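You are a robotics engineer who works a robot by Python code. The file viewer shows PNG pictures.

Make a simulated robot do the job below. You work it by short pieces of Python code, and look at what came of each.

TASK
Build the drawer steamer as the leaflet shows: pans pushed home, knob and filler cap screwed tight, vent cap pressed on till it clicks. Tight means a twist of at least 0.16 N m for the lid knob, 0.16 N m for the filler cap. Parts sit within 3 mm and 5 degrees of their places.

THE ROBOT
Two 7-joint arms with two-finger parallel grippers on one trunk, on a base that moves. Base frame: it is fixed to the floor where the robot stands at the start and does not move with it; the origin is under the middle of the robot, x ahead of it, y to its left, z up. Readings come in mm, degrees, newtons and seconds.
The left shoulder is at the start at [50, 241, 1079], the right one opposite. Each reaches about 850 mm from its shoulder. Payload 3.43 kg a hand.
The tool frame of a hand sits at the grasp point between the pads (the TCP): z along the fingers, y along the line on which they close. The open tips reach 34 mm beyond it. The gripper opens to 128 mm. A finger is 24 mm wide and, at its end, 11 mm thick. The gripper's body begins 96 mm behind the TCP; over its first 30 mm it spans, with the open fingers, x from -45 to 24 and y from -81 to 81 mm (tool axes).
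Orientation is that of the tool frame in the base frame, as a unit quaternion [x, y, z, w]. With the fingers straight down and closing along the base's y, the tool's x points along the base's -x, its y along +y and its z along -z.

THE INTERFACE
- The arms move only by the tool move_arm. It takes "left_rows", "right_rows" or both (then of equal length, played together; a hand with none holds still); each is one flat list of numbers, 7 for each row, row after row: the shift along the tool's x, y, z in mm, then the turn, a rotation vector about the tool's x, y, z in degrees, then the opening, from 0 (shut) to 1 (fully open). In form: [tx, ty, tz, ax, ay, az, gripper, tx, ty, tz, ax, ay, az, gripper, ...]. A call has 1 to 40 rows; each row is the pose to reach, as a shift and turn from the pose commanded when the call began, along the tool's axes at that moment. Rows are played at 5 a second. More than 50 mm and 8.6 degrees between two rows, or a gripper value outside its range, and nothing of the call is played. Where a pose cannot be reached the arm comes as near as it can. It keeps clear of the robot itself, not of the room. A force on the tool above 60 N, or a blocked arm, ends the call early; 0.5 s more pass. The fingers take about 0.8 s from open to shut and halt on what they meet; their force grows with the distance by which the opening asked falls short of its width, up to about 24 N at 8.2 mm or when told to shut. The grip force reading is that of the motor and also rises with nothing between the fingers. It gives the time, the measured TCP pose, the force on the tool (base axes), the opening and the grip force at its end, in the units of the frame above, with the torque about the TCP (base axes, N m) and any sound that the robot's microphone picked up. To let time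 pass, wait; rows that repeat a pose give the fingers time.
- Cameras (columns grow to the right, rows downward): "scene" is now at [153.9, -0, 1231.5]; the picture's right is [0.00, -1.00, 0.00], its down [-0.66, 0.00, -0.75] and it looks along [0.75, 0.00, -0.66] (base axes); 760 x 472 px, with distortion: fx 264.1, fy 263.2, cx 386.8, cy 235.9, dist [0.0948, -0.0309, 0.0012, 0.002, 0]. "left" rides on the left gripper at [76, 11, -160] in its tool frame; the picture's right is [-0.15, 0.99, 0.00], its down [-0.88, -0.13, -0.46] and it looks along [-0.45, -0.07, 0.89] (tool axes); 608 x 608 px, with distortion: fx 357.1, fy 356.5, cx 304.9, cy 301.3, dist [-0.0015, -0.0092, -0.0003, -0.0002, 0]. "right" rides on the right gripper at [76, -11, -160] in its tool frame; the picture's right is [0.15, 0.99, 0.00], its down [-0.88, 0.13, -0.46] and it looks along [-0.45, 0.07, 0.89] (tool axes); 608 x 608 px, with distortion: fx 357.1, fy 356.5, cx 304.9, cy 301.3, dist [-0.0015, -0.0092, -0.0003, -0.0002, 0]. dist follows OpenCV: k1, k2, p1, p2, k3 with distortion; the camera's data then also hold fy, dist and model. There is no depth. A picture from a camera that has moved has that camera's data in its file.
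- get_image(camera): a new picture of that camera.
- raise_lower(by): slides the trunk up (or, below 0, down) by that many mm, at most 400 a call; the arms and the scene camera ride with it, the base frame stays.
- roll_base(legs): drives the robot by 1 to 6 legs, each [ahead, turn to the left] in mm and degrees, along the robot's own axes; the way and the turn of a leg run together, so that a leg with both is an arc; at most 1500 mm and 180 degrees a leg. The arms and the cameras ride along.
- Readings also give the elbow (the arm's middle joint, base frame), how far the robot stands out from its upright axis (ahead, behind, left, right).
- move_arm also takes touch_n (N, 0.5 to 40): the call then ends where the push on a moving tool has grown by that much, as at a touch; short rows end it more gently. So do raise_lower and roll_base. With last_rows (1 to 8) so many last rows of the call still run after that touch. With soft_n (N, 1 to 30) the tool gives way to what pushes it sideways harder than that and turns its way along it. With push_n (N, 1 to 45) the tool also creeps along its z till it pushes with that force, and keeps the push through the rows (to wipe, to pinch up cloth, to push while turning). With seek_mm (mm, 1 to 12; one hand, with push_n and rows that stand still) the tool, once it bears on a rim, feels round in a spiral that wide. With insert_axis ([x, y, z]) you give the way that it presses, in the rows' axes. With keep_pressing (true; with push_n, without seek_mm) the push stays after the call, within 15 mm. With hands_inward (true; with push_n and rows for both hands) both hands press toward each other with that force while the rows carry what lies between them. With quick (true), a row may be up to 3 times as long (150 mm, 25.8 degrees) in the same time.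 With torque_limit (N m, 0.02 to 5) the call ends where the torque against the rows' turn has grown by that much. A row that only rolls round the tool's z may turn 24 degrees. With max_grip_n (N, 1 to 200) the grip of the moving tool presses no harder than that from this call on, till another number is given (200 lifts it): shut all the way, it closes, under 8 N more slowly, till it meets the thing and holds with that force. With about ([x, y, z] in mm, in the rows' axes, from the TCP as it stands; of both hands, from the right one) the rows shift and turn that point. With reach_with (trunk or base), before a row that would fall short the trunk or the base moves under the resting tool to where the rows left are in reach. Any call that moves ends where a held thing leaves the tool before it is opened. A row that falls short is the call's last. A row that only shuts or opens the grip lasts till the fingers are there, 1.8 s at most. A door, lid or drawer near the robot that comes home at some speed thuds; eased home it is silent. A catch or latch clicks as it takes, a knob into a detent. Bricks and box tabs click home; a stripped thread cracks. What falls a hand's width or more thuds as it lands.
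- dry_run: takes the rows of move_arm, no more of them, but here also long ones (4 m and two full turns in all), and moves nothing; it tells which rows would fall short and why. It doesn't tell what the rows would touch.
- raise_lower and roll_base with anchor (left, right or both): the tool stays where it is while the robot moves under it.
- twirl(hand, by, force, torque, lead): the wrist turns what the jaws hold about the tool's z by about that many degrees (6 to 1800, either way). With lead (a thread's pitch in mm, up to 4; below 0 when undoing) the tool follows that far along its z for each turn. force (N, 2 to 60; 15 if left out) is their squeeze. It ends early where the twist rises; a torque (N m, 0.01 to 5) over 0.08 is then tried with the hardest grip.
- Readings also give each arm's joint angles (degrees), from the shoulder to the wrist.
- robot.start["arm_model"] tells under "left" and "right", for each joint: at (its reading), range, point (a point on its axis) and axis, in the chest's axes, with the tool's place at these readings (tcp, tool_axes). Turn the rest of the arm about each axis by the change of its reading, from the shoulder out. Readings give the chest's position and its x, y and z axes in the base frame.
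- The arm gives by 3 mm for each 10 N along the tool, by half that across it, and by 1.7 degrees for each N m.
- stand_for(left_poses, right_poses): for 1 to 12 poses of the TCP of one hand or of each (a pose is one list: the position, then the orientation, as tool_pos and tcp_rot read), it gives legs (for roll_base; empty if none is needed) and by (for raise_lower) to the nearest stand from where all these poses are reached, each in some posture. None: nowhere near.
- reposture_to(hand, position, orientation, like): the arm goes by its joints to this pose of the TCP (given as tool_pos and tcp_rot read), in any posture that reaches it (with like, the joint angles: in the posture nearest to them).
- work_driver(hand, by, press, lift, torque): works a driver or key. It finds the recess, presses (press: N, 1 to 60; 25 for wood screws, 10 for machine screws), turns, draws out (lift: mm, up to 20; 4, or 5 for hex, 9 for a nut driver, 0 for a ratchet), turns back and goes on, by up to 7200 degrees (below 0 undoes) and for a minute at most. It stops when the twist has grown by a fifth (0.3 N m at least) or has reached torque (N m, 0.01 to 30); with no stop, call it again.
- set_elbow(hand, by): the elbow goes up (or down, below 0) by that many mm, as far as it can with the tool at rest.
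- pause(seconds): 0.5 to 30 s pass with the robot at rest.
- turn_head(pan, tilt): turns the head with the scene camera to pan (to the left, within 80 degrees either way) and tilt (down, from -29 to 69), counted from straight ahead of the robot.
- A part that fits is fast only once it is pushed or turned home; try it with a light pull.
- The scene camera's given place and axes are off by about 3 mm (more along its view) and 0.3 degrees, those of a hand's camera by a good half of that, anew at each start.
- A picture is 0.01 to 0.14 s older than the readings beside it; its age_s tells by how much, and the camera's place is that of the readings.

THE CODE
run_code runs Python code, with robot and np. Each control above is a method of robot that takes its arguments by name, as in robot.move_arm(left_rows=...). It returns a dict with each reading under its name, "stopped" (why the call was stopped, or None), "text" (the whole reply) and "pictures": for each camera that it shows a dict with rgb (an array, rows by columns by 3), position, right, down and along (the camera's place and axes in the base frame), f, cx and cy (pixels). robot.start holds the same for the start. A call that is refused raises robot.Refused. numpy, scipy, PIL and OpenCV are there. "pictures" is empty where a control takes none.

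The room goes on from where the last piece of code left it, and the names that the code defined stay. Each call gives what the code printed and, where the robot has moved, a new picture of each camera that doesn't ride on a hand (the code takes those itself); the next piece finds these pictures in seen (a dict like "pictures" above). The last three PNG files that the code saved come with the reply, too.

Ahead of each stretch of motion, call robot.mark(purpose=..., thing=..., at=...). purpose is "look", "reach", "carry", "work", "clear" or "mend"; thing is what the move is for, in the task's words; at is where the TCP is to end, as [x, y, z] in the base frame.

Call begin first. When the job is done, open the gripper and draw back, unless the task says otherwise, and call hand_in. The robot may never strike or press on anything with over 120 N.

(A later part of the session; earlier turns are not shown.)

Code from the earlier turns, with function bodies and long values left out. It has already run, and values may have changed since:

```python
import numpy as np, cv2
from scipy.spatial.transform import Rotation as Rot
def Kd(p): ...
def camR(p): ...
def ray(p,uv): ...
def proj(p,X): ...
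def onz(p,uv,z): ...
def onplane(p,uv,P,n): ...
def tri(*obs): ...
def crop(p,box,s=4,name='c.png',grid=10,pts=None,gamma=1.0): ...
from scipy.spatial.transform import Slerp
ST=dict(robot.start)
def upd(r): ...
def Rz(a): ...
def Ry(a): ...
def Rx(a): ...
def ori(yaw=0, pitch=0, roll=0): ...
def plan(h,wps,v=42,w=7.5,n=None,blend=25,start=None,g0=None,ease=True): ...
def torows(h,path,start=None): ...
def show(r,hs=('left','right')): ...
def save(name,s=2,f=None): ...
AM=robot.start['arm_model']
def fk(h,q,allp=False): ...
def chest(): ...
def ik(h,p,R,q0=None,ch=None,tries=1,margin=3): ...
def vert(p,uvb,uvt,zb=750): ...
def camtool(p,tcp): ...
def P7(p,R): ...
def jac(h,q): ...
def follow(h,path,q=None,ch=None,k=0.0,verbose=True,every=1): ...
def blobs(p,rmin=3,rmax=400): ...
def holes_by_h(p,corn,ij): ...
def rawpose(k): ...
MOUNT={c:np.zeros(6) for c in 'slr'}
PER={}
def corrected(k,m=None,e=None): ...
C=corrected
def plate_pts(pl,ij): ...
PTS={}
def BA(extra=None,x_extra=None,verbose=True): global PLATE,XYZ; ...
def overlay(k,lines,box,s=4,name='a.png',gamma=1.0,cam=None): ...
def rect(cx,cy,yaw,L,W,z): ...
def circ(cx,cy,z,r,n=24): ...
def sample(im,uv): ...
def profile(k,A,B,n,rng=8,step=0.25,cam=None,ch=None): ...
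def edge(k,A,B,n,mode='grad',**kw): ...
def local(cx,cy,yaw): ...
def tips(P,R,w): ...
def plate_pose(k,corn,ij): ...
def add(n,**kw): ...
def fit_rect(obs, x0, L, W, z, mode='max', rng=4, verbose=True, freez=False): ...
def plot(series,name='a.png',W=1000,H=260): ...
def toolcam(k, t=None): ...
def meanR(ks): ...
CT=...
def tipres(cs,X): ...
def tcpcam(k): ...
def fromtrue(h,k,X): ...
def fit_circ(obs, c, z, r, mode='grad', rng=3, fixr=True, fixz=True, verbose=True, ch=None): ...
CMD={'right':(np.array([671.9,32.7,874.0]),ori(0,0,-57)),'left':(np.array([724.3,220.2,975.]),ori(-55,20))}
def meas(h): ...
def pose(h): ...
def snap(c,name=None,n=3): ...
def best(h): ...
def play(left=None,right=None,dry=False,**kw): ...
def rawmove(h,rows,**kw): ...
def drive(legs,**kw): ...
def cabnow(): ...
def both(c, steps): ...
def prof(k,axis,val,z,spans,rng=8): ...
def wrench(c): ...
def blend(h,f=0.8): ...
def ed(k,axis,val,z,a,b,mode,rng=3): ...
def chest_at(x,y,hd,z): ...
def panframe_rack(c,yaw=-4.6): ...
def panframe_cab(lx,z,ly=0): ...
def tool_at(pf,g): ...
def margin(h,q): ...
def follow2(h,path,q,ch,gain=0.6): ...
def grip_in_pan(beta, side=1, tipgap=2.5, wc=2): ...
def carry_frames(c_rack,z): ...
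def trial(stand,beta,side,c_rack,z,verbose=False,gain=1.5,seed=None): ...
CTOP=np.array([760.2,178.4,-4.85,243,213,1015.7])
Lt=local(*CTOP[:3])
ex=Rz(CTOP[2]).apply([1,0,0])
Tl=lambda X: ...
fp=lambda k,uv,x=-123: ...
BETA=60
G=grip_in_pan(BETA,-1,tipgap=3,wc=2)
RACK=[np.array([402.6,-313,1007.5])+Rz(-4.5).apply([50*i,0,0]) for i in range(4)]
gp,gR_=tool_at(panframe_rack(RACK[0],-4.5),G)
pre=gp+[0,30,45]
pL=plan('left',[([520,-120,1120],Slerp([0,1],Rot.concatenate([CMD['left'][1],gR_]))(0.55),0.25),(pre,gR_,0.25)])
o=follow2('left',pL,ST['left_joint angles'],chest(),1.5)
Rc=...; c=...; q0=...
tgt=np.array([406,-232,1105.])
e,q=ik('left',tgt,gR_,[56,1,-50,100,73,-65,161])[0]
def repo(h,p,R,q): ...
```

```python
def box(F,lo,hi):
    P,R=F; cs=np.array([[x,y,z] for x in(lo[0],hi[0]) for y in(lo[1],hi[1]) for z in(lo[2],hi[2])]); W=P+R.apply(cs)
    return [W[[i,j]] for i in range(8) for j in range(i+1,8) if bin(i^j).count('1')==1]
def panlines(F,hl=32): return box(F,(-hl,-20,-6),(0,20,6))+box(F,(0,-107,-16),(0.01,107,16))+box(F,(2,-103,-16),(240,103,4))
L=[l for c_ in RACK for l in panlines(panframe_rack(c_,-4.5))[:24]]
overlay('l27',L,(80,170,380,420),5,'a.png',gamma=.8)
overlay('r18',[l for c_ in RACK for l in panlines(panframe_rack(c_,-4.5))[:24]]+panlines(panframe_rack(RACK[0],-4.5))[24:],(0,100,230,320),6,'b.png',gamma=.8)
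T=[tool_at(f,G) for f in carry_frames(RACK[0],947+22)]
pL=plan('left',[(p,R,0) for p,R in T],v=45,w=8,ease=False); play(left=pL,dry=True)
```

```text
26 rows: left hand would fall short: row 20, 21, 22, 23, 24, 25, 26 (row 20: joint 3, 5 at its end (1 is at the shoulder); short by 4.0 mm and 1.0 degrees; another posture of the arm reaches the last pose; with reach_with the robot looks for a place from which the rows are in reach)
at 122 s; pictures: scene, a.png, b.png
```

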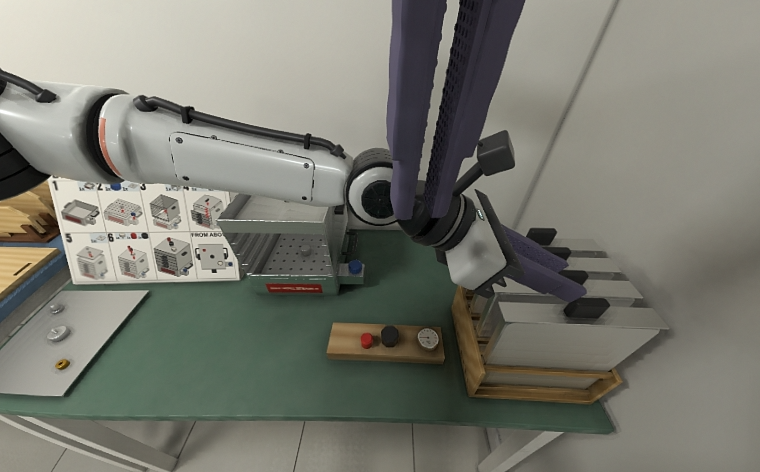

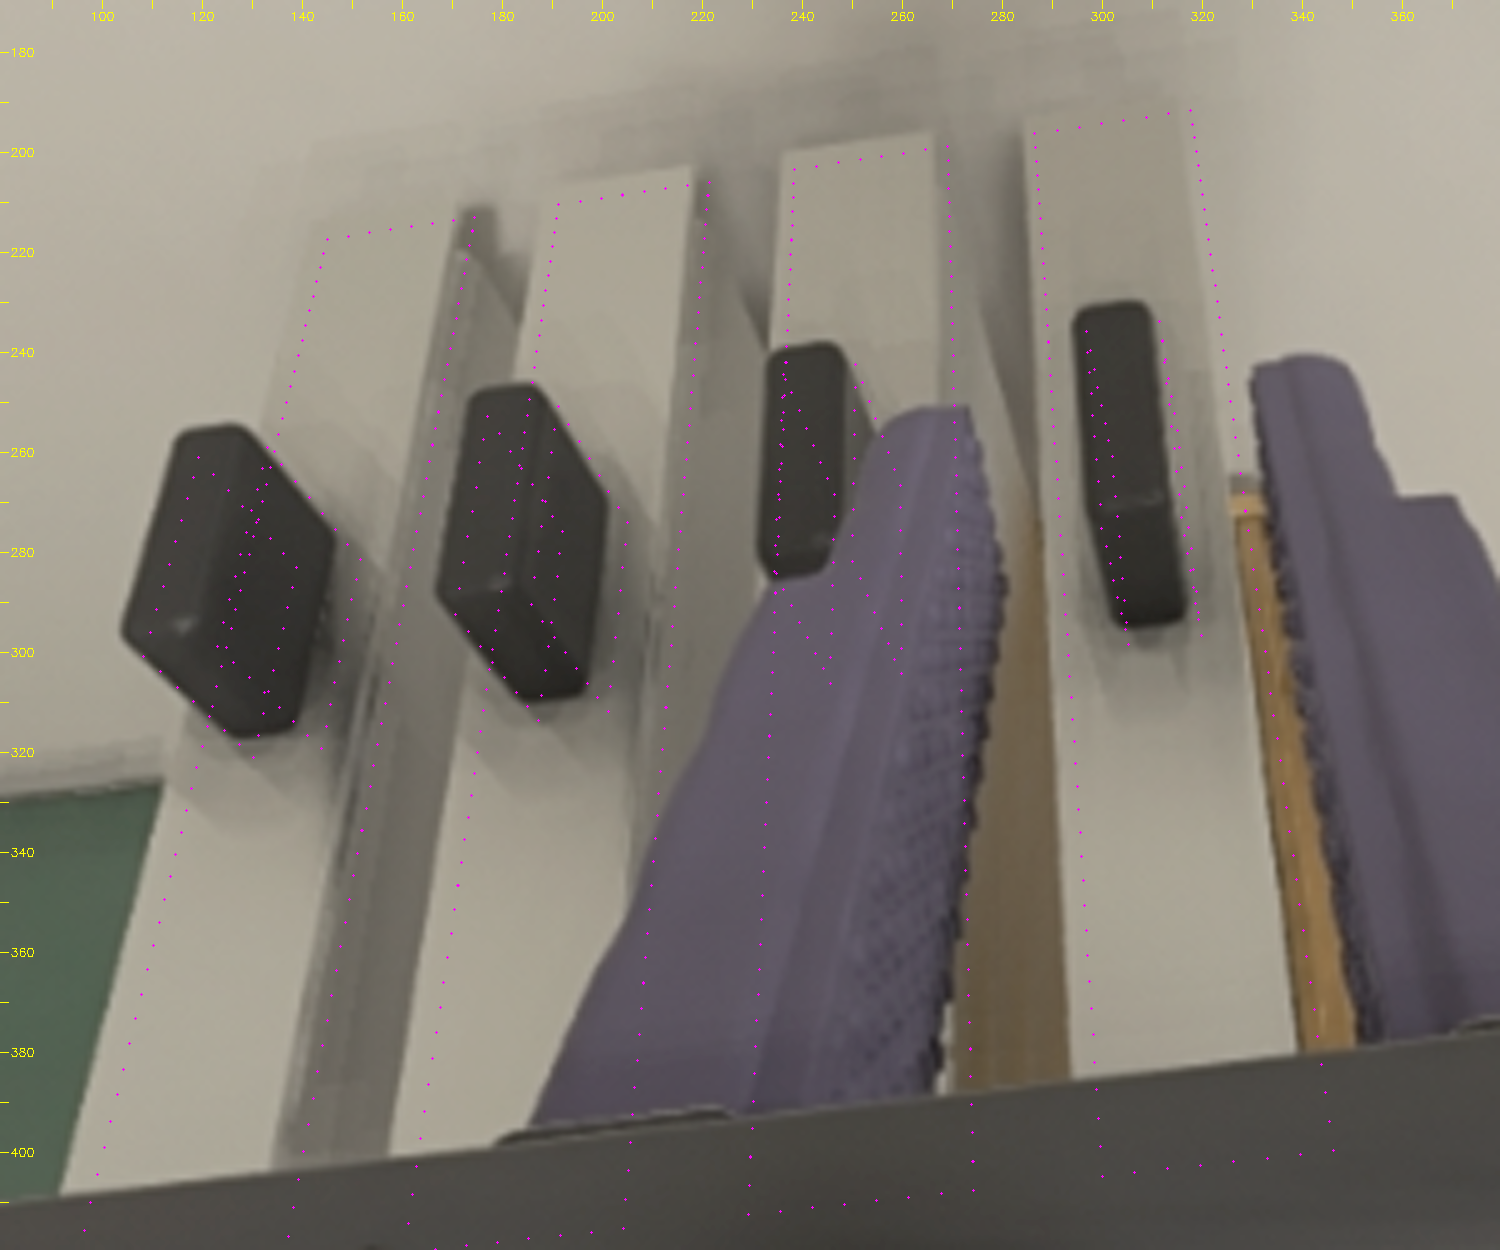

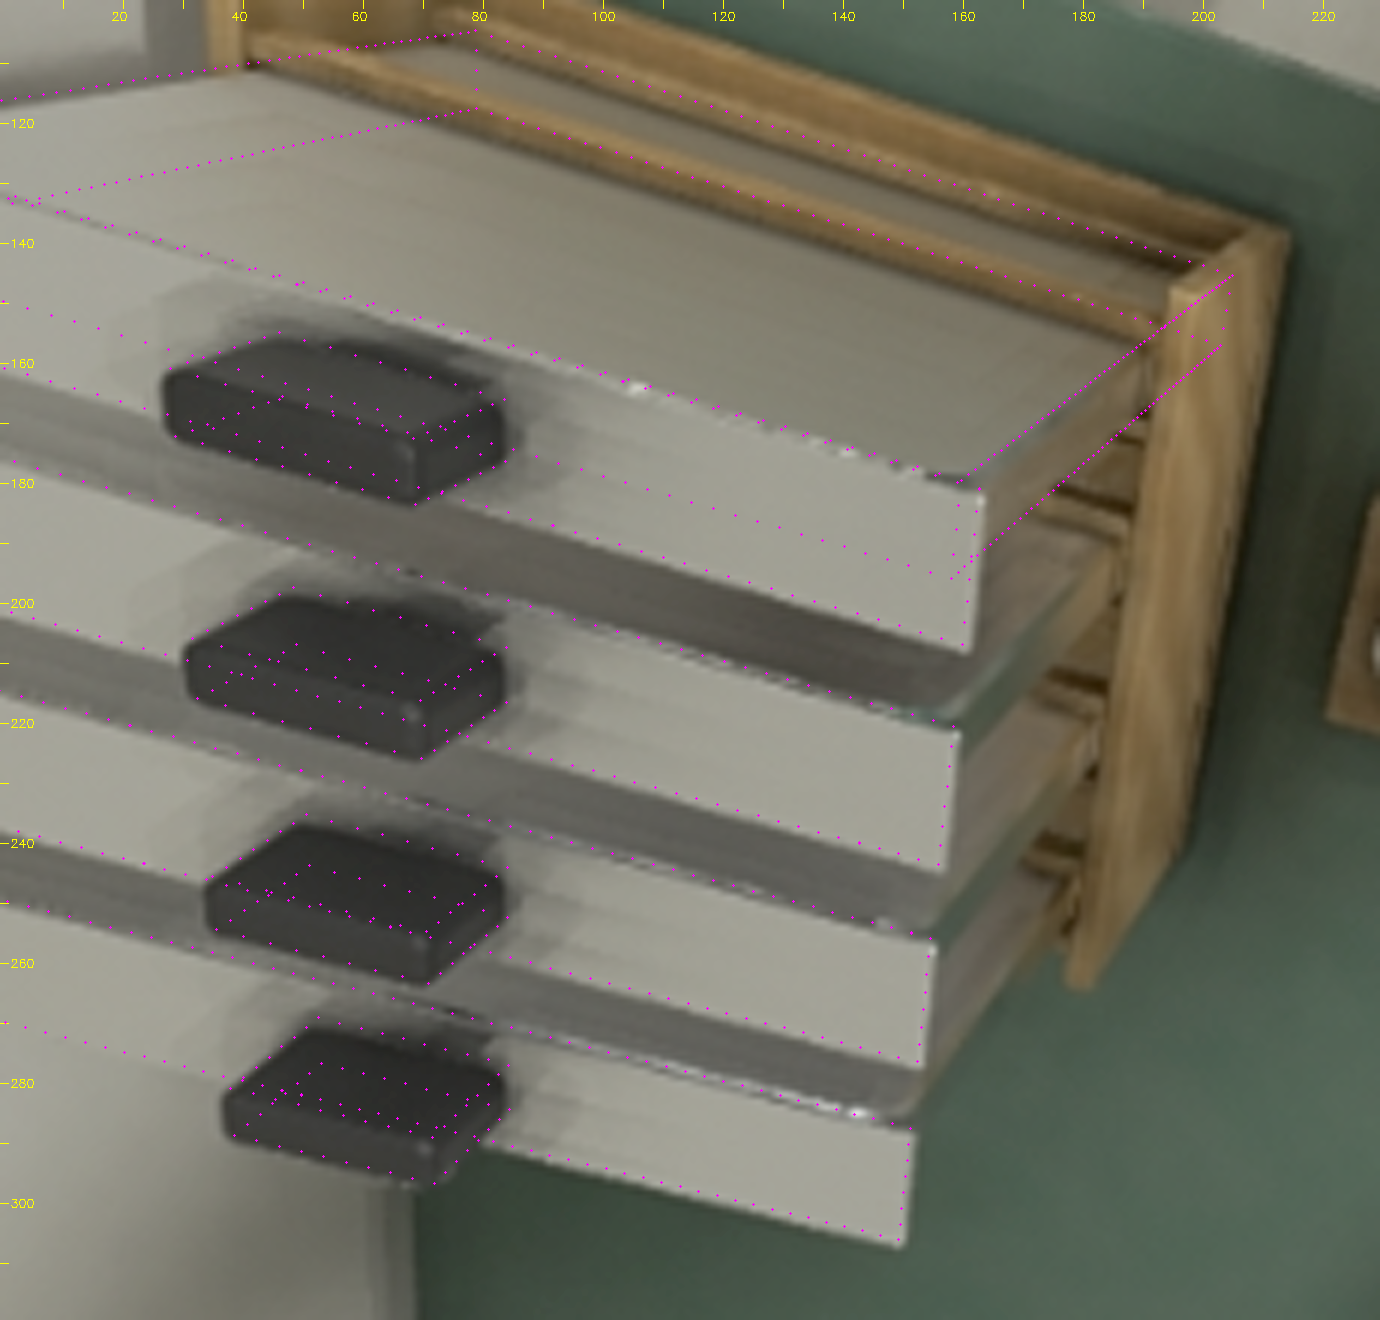

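```python
for n,uv in dict(p1a=(504.7,319.8),p1b=(497.5,300.7),p2a=(494.7,291),p2b=(489,275.3),p3a=(486,267),p3b=(481.3,253.3),p4a=(478.7,247.3),p4b=(474.5,235.3)).items(): add(n,s13=uv)
add('p1c',s13=(670.3,328)); add('p1d',s13=(653,307),s3=(673,293.5),s1=(738,238),l27=(284.3,193.5))
add('p2c',s13=(643.5,297.5),l27=(265.8,196),s1=(724,228.5)); add('p2d',s13=(629,279),l27=(235.6,200),s3=(650.5,267.3))
add('p3c',s4=(750,371.5),l27=(217.8,202.7),s1=(694,206)); add('p4c',s4=(717.5,333.5),l27=(171,209.5),s1=(669,187))
add('gauge',l26=(148.6,93),r18=(241.3,209.7),s13=(428.5,337.5))
add('labTL',l26=(545,19.5),s13=(264.7,282.7)); add('labTR',l26=(413.3,90.7),s13=(320.3,283.5))
add('topFR',l26=(440.5,151),s13=(323.3,221),r16=(418.3,206.7),l25=(112.5,105.5)); add('topFL',s13=(216,218.3),l25=(473.5,42),r16=(565,337))
BA(tipres,verbose=False); print({c:MOUNT[c].round(2).tolist() for c in 'slr'}); print({k:PER[k].round(2).tolist() for k in('l27','s13','r18','l26')})
for n in PTS:
    if n[0]=='p' and n[1].isdigit() or n.startswith('top') or n in('gauge','labTL'): print(n,XYZ[n],[round(float(np.linalg.norm(proj(C(k),XYZ[n])-uv)),1) for k,uv in PTS[n].items()])
print(tcpcam('l27')[0],meas('left')[0],Tl(XYZ['topFR']),Tl(XYZ['topFL']))
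```

```text
{'s': [-1.44, -3.05, -6.07, -0.16, 0.02, -0.47], 'l': [-1.92, -0.35, 0.2, -0.17, 0.12, 0.01], 'r': [2.06, 0.3, -0.0, -0.13, -0.05, -0.06]}
{'l27': [0.76, 0.02, 0.29, -0.03, 0.19, -0.01], 's13': [-0.02, 0.09, -0.2, -0.0, -0.0, 0.01], 'r18': [-0.28, -0.69, -0.34, 0.05, -0.09, -0.01], 'l26': [-0.22, 0.5, 0.12, -0.05, -0.0, 0.02]}
labTL [643.9 258.5 811.3] [0.0, 0.1, 0.1, 0.3, 0.1, 0.1]
gauge [ 479.7 -131.1  804.5] [0.1, 0.2, 0.1, 0.2, 0.2, 0.3, 0.2, 1.0]
p1a [ 395.8 -205.6 1006.6] [0.3, 0.6, 0.3, 0.3, 0.9]
p1b [ 427.6 -206.8 1008.7] [0.8, 0.2, 0.3, 0.5, 0.3]
p1c [ 376.3 -416.7 1011. ] [0.1, 0.2, 0.2]
p2a [ 445.7 -208.8 1008.1] [0.7, 0.5, 0.2, 0.4, 0.3]
p2b [ 477.2 -210.7 1009.4] [0.2, 0.1, 0.1, 0.4, 0.4]
p3a [ 495.3 -212.6 1008.7] [0.8, 0.6, 0.1, 0.2, 0.1]
p3b [ 527.2 -214.8 1009.5] [0.5, 0.3, 0.1, 0.1, 0.2]
p4a [ 545.1 -216.7 1009.3] [0.3, 0.2, 0.2, 0.3, 0.4, 0.8, 0.6]
p4b [ 576.7 -218.6 1009.4] [0.5, 0.2, 0.4, 0.4, 0.3, 0.7, 0.3]
p1d [ 409.2 -420.8 1010.3] [0.2, 0.4, 1.5, 0.4]
p2c [ 428.2 -423.5 1009. ] [0.9, 0.2, 0.3]
p2d [ 458.8 -422.7 1012.4] [0.2, 0.0, 0.1]
p3c [ 478.3 -428.3 1008.5] [0.2, 0.3, 0.2]
p4c [ 527.3 -430.9 1009.4] [0.6, 0.5, 0.3]
topFR [ 629.5   81.7 1015.1] [0.4, 0.4, 0.2, 0.1]
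topFL [ 647.7  296.4 1016. ] [1.4, 0.2, 0.1]
[ 405.9 -231.7 1104.7] [ 405.7 -232.5 1105. ] [-122.  -107.4 1015.1] [-122.1  108.1 1016. ]
at 122 s; pictures: none, as the robot has not moved
```

```python
RACK=[np.array([402.4,-312.6,1009.5])+Rz(-4.7).apply([50.05*i,0,0]) for i in range(4)]
r=upd(robot.set_elbow(hand='left',by=-230)); show(r,['left']); print(ST['left_elbow'],best('left')[0])
def carry_frames(c_rack,z):
    A=panframe_rack(c_rack,-4.7); lift=(A[0]+[0,0,88],A[1]); pre=panframe_cab(-123-243-15,z)
    m1=(np.array([min(c_rack[0]+3,455),-88,1088]),Rz(-4.7)*Ry(88)); m2=(np.array([412,85,max(z+45,1005)]),Rz(-4.8)*Ry(44))
    return [A,lift,m1,m2,(pre[0],pre[1]),panframe_cab(-125,z)]
for zz in(947+22,845+22):
    T=[tool_at(f,G) for f in carry_frames(RACK[0],zz)]
    pL=plan('left',[(p,R,0) for p,R in T],v=45,w=8,ease=False); play(left=pL,dry=True)
o=follow2('left',pL,ST['left_joint angles'],chest(),1.5)
for i in range(0,len(o),3): print(pL[i][0].round(),o[i][0].round(),o[i][1].round(),round(o[i][2],1))
```

```text
stopped: None t 123.0 base [44.6, -14.0, -3.4] chest [44.5, -13.7, 1196.4]
left tool_pos=[406.2, -232.3, 1104.8] tcp_rot=[-0.588, 0.635, -0.339, -0.368] wrist_force=[0.9, 1.0, 0.3] torque=[-0.03, -0.02, 0.02] gripper_width=30.7 finger_force=0.0 joint angles=[104.4, 15.6, -100.2, 105.6, 109.3, -20.6, 171.6]
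  > left hand out of reach, approached as far as the arm can: row 1
[409.3, 268.6, 1268.4] [ 407.2 -231.8 1105. ]
26 rows: left hand would fall short: row 20, 21, 22, 23, 24, 25, 26 (row 20: joint 3, 5 at its end (1 is at the shoulder); short by 12.0 mm and 4.0 degrees; another posture of the arm reaches the last pose; with reach_with the robot looks for a place from which the rows are in reach)
26 rows: left hand would fall short: row 17, 18, 19, 20, 21, 22, 23, 24, 25, 26 (row 17: joint 3, 5 at its end (1 is at the shoulder); short by 11.0 mm and 2.0 degrees; another posture of the arm reaches the last pose; with reach_with the robot looks for a place from which the rows are in reach)
[ 405. -261. 1071.] [ 107.    8. -109.  101.  119.  -12.  164.] [ 408.  229. 1282.] 0.0
[ 405. -278. 1122.] [ 115.    5. -108.   97.  139.  -14.  152.] [ 393.  213. 1323.] 0.0
[ 406. -151. 1122.] [ 116.   29. -110.  116.  137.  -17.  146.] [ 373.  341. 1312.] 0.0
[ 404.  -32. 1102.] [ 111.   55. -108.  130.  128.  -25.  135.] [ 306.  456. 1258.] 0.0
[ 396.   62. 1053.] [  96.   82. -107.  140.  121.  -22.   99.] [ 192.  523. 1197.] 0.0
[382. 144. 987.] [ 103.  100. -137.  134.  163.  -25.   11.] [  91.  533. 1172.] 0.0
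[361. 211. 901.] [ 104.  113. -146.  123.  163.  -41.  -23.] [  23.  519. 1153.] 15.0
[431. 232. 867.] [ 109.  105. -146.  116.  163.  -37.  -25.] [  66.  529. 1158.] 15.0
[563. 221. 867.] [ 16.  51. -35.  68. 162. -61. -29.] [ 196.  451. 1003.] 0.0
at 123 s; pictures: scene
```

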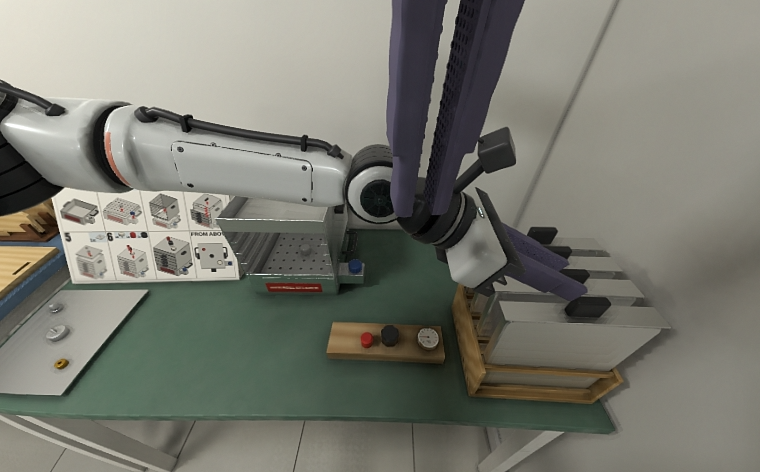

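```python
def selfmotion(h,q,ch,dz,verbose=True):
    q=np.array(q,float); P0,R0,_,pts=jac(h,q); z0=pts[3][2]; rg=np.array(AM[h]['range']); out=[]
    for it in range(400):
        P,Rt,J,pts=jac(h,q); n=np.linalg.svd(J)[2][-1]
        if it==0: s=np.sign((fk(h,q+n*.5,True)[2][3][2]-pts[3][2])*dz); prev=n*s
        n=n*np.sign(n@prev); prev=n; e=np.r_[P0-P,200*cv2.Rodrigues(R0@Rt.T)[0].ravel()]
        q=q+n*2+np.degrees(np.linalg.pinv(J)@e); out.append(q.copy())
        if verbose and it%16==0: print('     ',q.round(),round(pts[3][2]-z0))
        if (pts[3][2]-z0)/dz>=1: break
    return q,np.min([margin(h,a) for a in out],0)
T=[tool_at(f,G) for f in carry_frames(RACK[0],969)]
pL=plan('left',[(p,R,0) for p,R in T],v=45,w=8,ease=False); o=follow2('left',pL,ST['left_joint angles'],chest(),1.5)
for i in(1,3,5,7,8,9,10):
    q,m=selfmotion('left',o[i][0],chest(),1010-o[i][1][2],False); o2=follow2('left',pL[i:],q,chest(),1.5)
    print(i,pL[i][0].round(),o[i][0].round(),'->',q.round(),'margins',m.round(),'rest err',round(max(a[2] for a in o2),1),np.min([margin('left',a[0]) for a in o2],0).round())
```

```text
1 [ 405. -284. 1053.] [ 107.    2. -113.   97.  130.   -8.  155.] -> [ 49.  -6. -52.  97.  61. -69. 163.] margins [63. 17. 35. 47. 36. 46. -6.] rest err 0.1 [39.  6. 99.  4. 47. 15.  9.]
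3 [ 405. -278. 1122.] [ 115.    5. -108.   97.  139.  -14.  152.] -> [ 45. -22. -35.  97.  50. -90. 159.] margins [55.  1. 39. 47. 26. 25. -6.] rest err 0.0 [ 39.   1. 105.   4.  47.  14.  11.]
5 [ 405. -196. 1124.] [ 117.   20. -110.  110.  138.  -15.  149.] -> [ 49.  -3. -37. 110.  66. -86. 167.] margins [54. 20. 38. 34. 27. 29. -4.] rest err 0.0 [ 39.  18. 105.   4.  47.  17.   7.]
7 [ 406. -107. 1120.] [ 114.   38. -108.  121.  135.  -21.  143.] -> [ 48.  14. -32. 121.  79. -85. 166.] margins [57. 37. 39. 23. 30. 30.  4.] rest err 0.0 [ 38.  35. 106.   4.  47.  26.   6.]
8 [ 406.  -65. 1116.] [ 112.   47. -107.  124.  134.  -26.  139.] -> [ 46.  22. -29. 124.  85. -83. 163.] margins [59. 45. 41. 20. 31. 32.  9.] rest err 0.0 [ 37.  38. 107.   4.  46.  28.   9.]
9 [ 404.  -32. 1104.] [ 111.   55. -108.  130.  128.  -25.  135.] -> [ 41.  31. -26. 130.  87. -79. 155.] margins [60. 54. 40. 14. 37. 36. 16.] rest err 0.0 [ 34.  40. 108.   4.  44.  30.  17.]
10 [ 401.   -0. 1089.] [ 109.   64. -109.  134.  121.  -24.  128.] -> [ 34.  39. -22. 134.  88. -73. 145.] margins [63. 62. 39. 10. 43. 42. 27.] rest err 0.0 [ 33.  41. 108.   4.  43.  32.  27.]
at 123 s; pictures: none, as the robot has not moved
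```

```python
import inspect
snap('left','l30'); snap('scene','s30')
F=panframe_rack(RACK[0],-4.7); gp=tool_at(F,G); print(gp, pose('left'), best('left'))
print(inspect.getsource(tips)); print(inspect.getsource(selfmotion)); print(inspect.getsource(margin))
L=[]
for i in range(4): L+=panlines(panframe_rack(RACK[i],-4.7))[:8]
overlay('l30',L,(0,0,608,608),2,'a.png')
save('s30',2,'b.png')
save('l30',2,'c.png')
print(ST)
```

```text
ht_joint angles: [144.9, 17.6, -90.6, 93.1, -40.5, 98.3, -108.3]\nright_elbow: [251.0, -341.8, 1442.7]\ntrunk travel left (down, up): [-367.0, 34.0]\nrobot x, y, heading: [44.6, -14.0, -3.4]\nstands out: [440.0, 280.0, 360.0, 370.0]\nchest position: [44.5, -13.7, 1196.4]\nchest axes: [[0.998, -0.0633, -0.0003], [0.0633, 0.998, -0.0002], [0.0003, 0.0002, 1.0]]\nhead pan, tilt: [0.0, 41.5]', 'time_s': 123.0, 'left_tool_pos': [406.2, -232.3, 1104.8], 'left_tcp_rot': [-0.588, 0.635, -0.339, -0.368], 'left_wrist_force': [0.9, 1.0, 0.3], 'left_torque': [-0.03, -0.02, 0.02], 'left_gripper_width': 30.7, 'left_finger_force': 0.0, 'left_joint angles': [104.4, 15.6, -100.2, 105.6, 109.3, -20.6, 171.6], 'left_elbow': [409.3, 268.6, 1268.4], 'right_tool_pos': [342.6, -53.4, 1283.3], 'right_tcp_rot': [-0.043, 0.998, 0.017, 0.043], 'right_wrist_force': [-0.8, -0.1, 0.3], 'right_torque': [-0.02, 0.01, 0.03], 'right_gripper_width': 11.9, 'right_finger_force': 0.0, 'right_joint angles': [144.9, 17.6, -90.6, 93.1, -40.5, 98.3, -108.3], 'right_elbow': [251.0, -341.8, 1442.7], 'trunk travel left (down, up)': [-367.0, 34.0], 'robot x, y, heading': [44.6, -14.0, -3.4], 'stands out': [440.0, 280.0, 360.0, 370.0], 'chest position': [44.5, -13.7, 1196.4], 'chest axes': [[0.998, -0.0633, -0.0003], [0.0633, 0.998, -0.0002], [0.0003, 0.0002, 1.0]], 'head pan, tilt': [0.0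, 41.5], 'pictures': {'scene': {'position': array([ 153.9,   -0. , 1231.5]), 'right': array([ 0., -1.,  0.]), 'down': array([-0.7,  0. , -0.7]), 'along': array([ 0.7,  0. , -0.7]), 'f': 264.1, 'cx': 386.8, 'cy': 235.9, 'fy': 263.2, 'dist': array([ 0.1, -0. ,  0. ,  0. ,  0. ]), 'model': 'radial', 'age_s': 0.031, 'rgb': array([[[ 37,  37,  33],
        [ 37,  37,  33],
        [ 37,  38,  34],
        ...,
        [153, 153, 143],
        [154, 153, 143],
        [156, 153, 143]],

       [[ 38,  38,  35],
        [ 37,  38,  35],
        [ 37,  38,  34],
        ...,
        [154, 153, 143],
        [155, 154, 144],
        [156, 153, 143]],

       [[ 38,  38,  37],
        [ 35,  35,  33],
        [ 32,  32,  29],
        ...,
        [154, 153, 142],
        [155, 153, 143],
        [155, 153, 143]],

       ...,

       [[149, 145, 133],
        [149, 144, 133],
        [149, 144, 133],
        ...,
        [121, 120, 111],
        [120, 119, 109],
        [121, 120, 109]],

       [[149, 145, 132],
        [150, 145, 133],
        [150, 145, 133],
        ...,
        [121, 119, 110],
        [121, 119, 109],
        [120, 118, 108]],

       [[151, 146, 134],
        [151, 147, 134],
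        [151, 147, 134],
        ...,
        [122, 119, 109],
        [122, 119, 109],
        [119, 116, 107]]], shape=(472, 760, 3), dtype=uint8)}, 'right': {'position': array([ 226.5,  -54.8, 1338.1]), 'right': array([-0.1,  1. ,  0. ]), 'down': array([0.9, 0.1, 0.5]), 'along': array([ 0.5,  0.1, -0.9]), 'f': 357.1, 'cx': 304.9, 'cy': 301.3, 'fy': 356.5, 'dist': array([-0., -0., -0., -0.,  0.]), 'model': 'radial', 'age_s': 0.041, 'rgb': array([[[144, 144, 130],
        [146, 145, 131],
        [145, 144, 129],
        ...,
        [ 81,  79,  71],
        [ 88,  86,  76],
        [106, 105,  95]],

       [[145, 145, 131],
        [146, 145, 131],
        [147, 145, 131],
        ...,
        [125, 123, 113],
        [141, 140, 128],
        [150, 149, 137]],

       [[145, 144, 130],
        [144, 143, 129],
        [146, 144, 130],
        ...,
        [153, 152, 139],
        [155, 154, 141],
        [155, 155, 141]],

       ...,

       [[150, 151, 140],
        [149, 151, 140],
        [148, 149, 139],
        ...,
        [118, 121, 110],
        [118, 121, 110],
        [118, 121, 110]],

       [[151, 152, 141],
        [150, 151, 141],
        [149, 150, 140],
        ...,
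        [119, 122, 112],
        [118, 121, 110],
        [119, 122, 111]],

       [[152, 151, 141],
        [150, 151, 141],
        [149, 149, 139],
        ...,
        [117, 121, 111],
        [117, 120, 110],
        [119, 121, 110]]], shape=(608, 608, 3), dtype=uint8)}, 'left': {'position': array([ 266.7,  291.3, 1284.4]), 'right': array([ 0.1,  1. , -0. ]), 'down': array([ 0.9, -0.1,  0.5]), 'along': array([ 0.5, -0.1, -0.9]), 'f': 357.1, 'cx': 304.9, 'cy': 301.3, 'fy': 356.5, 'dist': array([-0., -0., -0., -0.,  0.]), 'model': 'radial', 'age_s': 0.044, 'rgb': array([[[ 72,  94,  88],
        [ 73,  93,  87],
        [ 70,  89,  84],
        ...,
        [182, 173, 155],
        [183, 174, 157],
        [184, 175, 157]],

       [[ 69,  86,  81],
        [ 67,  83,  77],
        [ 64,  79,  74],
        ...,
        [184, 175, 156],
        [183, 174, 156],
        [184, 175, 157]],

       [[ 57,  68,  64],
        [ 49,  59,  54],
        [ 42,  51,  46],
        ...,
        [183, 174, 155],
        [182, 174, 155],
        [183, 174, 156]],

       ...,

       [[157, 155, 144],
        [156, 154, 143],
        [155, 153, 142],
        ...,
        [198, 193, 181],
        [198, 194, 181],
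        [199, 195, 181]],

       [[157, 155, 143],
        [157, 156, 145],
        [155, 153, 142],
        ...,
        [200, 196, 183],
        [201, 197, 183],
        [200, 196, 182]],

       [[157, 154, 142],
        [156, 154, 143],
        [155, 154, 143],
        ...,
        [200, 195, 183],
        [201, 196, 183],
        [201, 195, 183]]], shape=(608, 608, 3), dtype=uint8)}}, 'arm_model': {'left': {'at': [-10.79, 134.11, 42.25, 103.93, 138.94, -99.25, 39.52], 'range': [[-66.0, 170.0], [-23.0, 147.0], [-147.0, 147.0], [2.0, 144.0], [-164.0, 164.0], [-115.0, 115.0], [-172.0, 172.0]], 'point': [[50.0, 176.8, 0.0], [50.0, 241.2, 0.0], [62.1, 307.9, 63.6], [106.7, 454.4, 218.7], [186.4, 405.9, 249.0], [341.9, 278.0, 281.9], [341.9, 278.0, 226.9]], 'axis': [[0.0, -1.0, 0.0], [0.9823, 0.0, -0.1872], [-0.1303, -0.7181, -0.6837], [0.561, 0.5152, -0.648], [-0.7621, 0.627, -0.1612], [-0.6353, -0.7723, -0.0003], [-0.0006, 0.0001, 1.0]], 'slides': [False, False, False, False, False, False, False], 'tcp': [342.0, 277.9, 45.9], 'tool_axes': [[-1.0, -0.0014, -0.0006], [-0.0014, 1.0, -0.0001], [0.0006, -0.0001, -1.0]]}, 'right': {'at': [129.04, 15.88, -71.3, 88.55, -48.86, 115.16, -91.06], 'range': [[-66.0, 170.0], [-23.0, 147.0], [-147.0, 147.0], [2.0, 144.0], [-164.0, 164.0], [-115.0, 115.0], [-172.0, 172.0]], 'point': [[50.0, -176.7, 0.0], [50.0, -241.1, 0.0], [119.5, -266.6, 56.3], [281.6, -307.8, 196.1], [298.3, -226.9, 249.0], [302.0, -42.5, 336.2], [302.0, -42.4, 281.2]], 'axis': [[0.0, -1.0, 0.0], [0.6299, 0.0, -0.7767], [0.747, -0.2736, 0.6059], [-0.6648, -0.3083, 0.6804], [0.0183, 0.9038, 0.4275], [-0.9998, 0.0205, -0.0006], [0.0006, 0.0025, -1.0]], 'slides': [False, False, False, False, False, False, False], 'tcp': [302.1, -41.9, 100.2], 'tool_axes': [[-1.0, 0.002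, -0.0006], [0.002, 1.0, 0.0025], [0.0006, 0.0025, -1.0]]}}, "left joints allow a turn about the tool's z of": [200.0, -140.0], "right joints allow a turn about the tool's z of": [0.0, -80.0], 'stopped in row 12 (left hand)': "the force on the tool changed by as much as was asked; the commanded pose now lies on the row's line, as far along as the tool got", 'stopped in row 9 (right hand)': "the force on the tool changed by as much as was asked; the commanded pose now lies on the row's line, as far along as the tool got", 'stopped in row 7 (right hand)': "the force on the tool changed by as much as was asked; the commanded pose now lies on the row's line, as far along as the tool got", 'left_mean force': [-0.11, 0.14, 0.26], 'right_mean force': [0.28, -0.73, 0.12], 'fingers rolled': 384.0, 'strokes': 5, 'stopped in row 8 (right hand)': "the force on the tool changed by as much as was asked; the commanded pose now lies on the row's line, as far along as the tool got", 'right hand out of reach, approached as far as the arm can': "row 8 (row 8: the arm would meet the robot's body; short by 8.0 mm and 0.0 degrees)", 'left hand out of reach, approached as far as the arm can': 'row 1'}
at 123 s; pictures: a.png, b.png, c.png
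```

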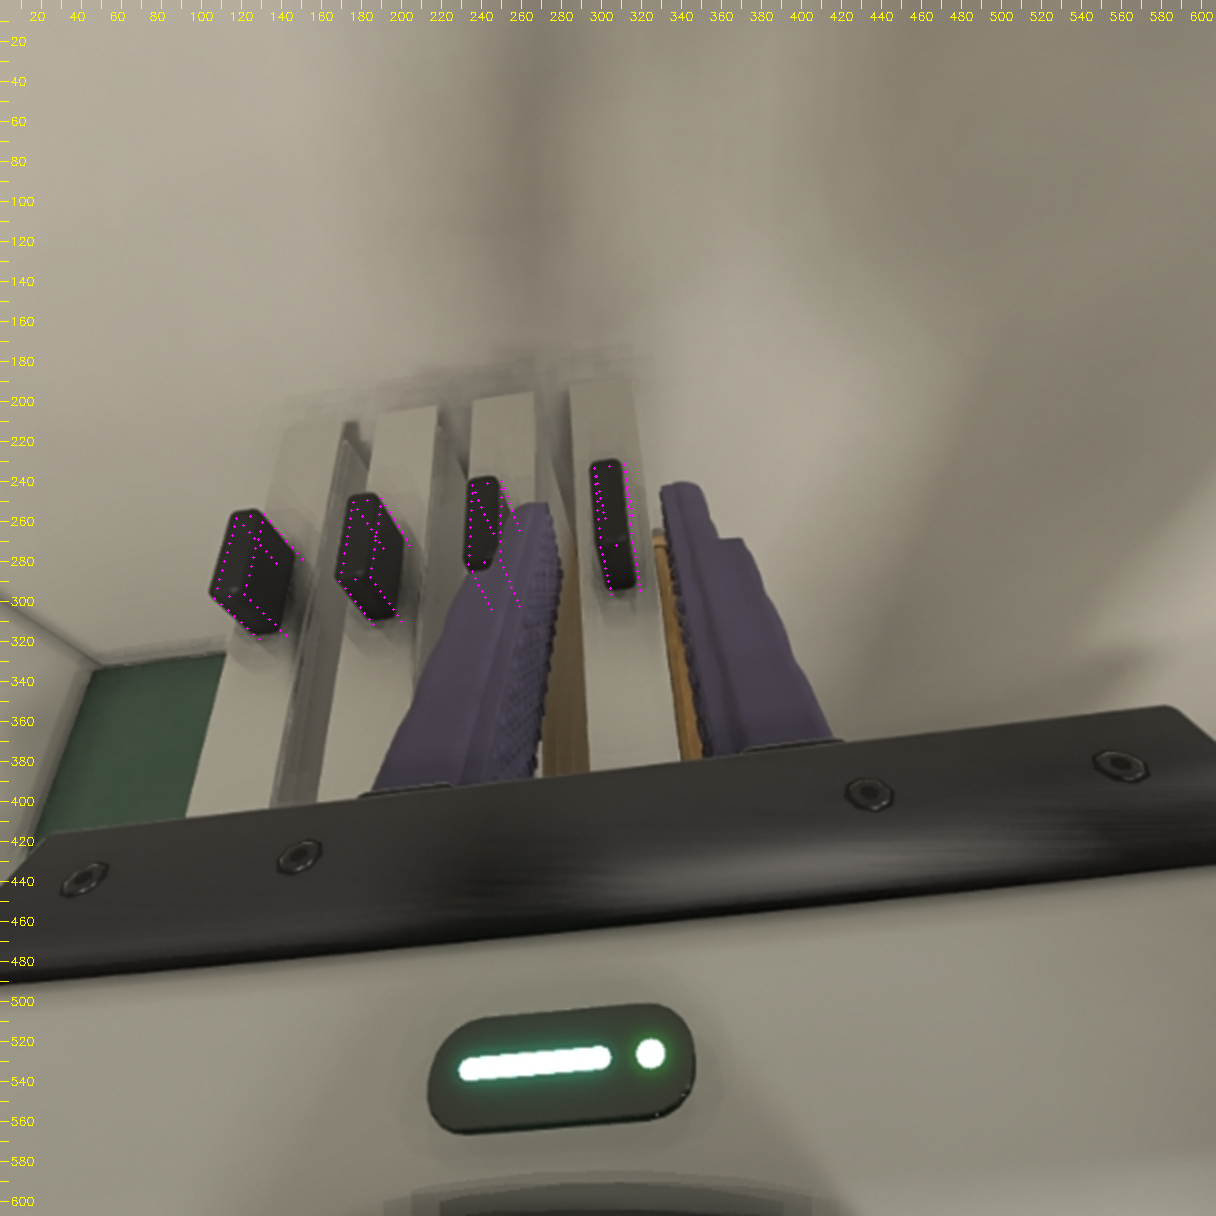

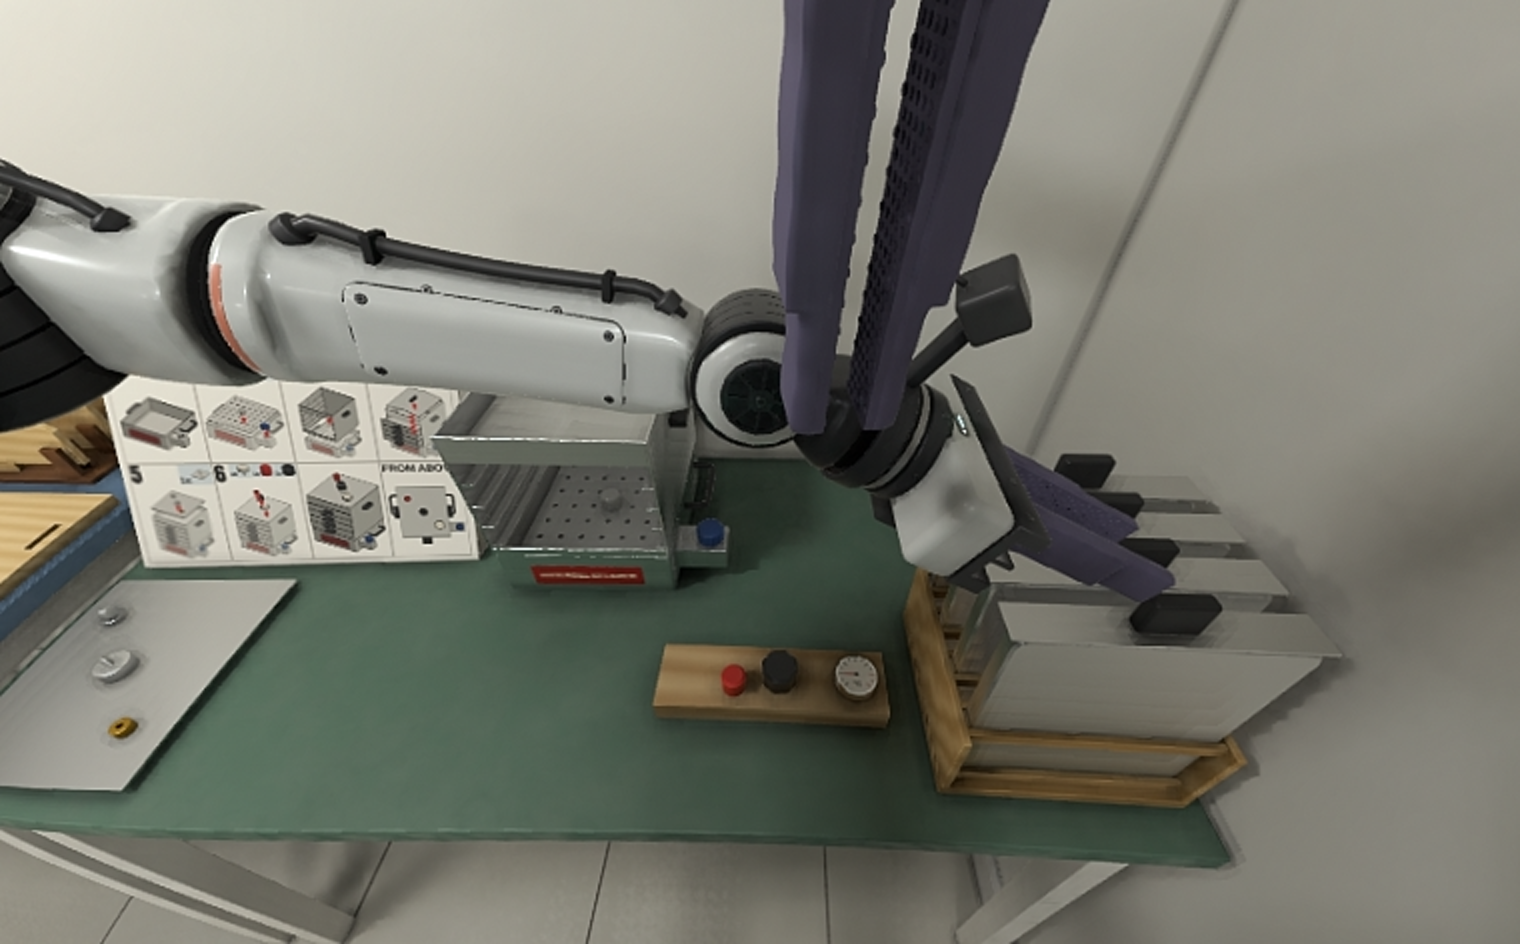

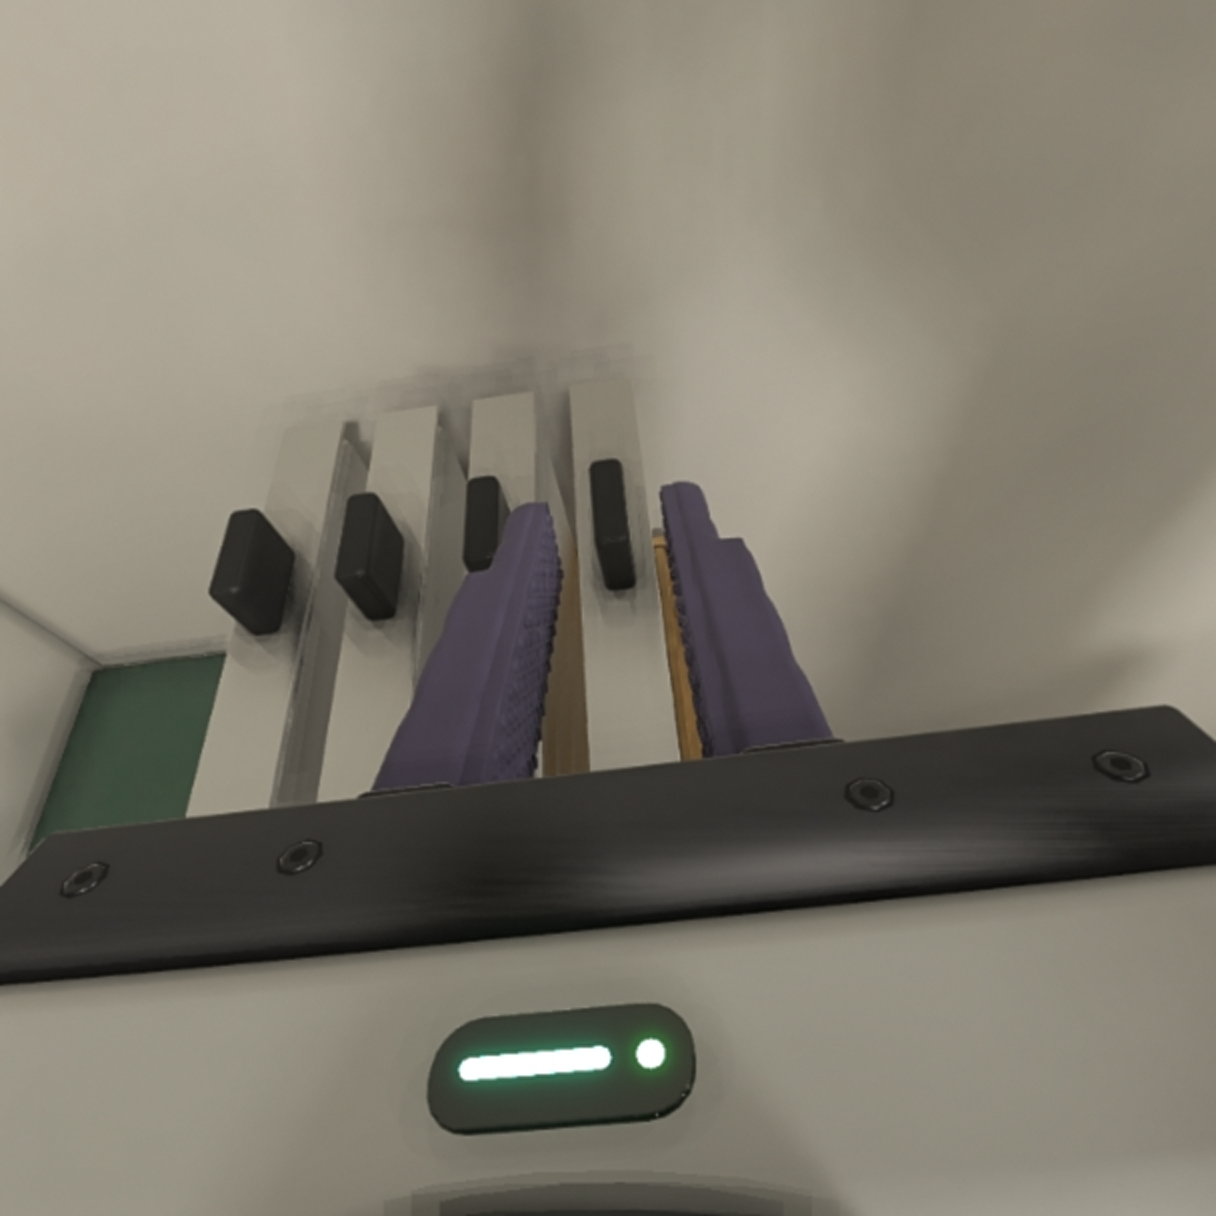

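```python
RACK=[np.array(r,float)+[0.7,0,0] for r in RACK]
gp=tool_at(panframe_rack(RACK[0],-4.7),G); print(gp[0], pose('left')[0], best('left')[0])
blend('left',0.5)
pth=plan('left',[(gp[0]+[0,0.5,0.5],gp[1],0.22)],v=22)
r=play(left=pth,dry=True)
if 'every row is in reach' in r['text']:
    robot.mark(purpose='reach',thing='pan',at=gp[0].tolist())
    play(left=pth)
snap('left','l31')
L=[]
for i in range(4): L+=panlines(panframe_rack(RACK[i],-4.7))[:8]
overlay('l31',L,(150,150,450,450),4,'a.png')
```

```text
[ 405.2 -287.2 1039.9] [ 406. -232. 1105.] [ 407.2 -231.8 1105. ]
6 rows: every row is in reach
left cmd [ 405.2 -286.7 1040.4] best [ 406.3 -286.6 1040. ] rot err [-0.1, -0.21, 0.01] elbow [409.5, 196.6, 1270.0]
stopped: None t 124.7 base [44.6, -14.0, -3.4] chest [44.5, -14.7, 1193.9]
left tool_pos=[404.4, -286.9, 1040.4] tcp_rot=[-0.586, 0.637, -0.341, -0.367] wrist_force=[0.0, -0.1, -0.4] torque=[0.01, 0.0, 0.0] gripper_width=28.5 finger_force=0.0 joint angles=[105.7, 1.7, -112.9, 95.9, 124.4, -7.2, 158.6]
  > left joints allow a turn about the tool's z of: [350.0, -50.0]
at 125 s; pictures: scene, a.png
```

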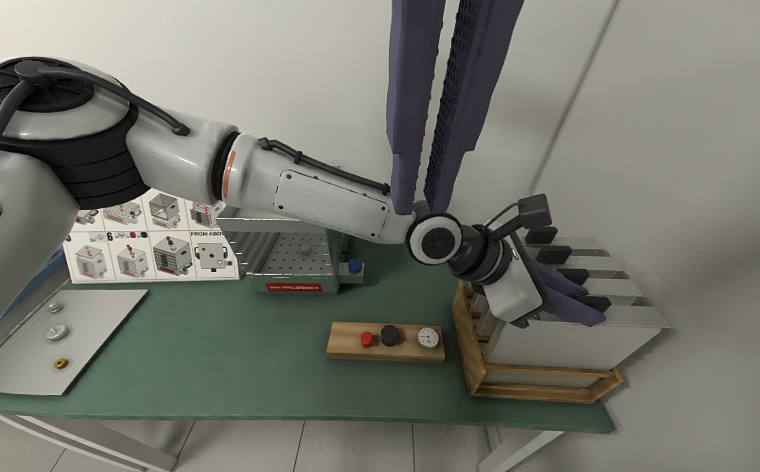

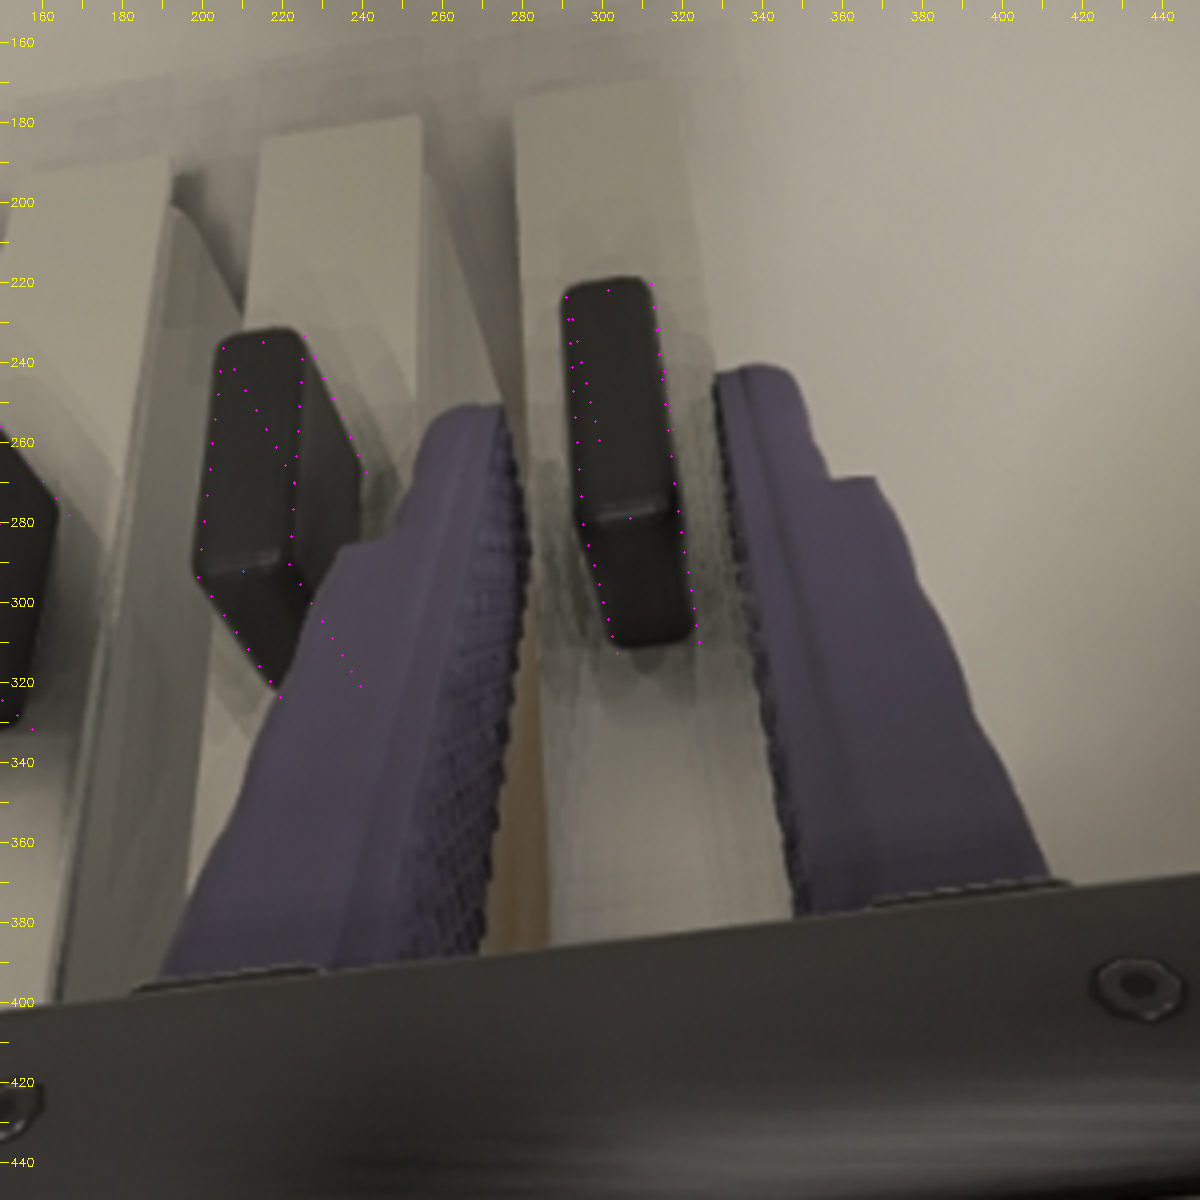

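```python
r=rawmove('left',[[0,0,0,0,0,0,0]],max_grip_n=200)
CMD['left']=(gp[0]+[0.3,0.5,0.3],gp[1])
snap('left','l32')
overlay('l32',L,(150,150,450,450),4,'a.png')
FR=carry_frames(RACK[0],947+22)
W=[tool_at(f,G) for f in FR]
for w in W: print(w[0])
pth=plan('left',[(w[0],w[1],0) for w in W[1:5]],v=38)
for i,p in enumerate(pth): print(i+1,p[0], (p[1]*G[1].inv()).as_euler('ZYX',degrees=True).round(0))
r=play(left=pth,dry=True)
```

```text
left best [ 406.5 -287.4 1039.7] roll -76.8
stopped: None t 125.8 base [44.5, -14.0, -3.4] chest [44.5, -14.7, 1193.9]
left tool_pos=[404.6, -286.9, 1040.4] tcp_rot=[-0.587, 0.636, -0.34, -0.368] wrist_force=[-1.1, 0.1, -0.3] torque=[0.02, 0.14, -0.04] gripper_width=13.5 finger_force=23.6 joint angles=[105.2, 1.8, -112.5, 95.7, 124.4, -7.8, 158.4]
  > left joints allow a turn about the tool's z of: [350.0, -50.0]
[ 405.2 -287.2 1039.9]
[ 405.2 -287.2 1127.9]
[ 407.1  -62.6 1118.4]
[ 392.3  112.2 1035.1]
[352.4 238.5 969. ]
[607.5 216.9 969. ]
1 [ 405.5 -286.8 1049.5] [-5. 90.  0.]
2 [ 405.4 -287.  1077.4] [-5. 90.  0.]
3 [ 405.3 -285.1 1113.2] [-5. 90. -0.]
4 [ 405.4 -261.7 1126.8] [-5. 90.  0.]
5 [ 405.7 -223.8 1125.2] [-5. 89.  0.]
6 [ 406.1 -185.8 1123.6] [-5. 89.  0.]
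7 [ 406.4 -147.8 1122. ] [-5. 89.  0.]
8 [ 406.7 -109.9 1120.4] [-5. 88.  0.]
9 [ 406.8  -72.6 1117.7] [-5. 87. -0.]
10 [ 405.2  -40.1 1107.7] [-5. 82. -0.]
11 [ 402.7  -10.3 1093.5] [-5. 75. -0.]
12 [ 400.2   19.5 1079.3] [-5. 67. -0.]
13 [ 397.7   49.2 1065.1] [-5. 60. -0.]
14 [ 395.1   79.  1050.9] [-5. 52. -0.]
15 [ 392.1  107.7 1037.1] [-5. 45. -0.]
16 [ 386.3  131.3 1025.1] [-5. 37. -0.]
17 [ 379.5  152.8 1013.8] [-5. 30. -0.]
18 [ 372.7  174.4 1002.6] [-5. 22. -0.]
19 [365.9 195.9 991.3] [-5. 15. -0.]
20 [359.1 217.4 980. ] [-5.  7. -0.]
21 [354.1 233.3 971.8] [-5.  2. -0.]
22 [352.4 238.5 969. ] [-5. -0.  0.]
22 rows: left hand would fall short: row 21, 22 (row 21: joint 3, 5 at its end (1 is at the shoulder); short by 16.0 mm and 5.0 degrees; another posture of the arm reaches the last pose; with reach_with the robot looks for a place from which the rows are in reach)
at 126 s; pictures: scene, a.png
```

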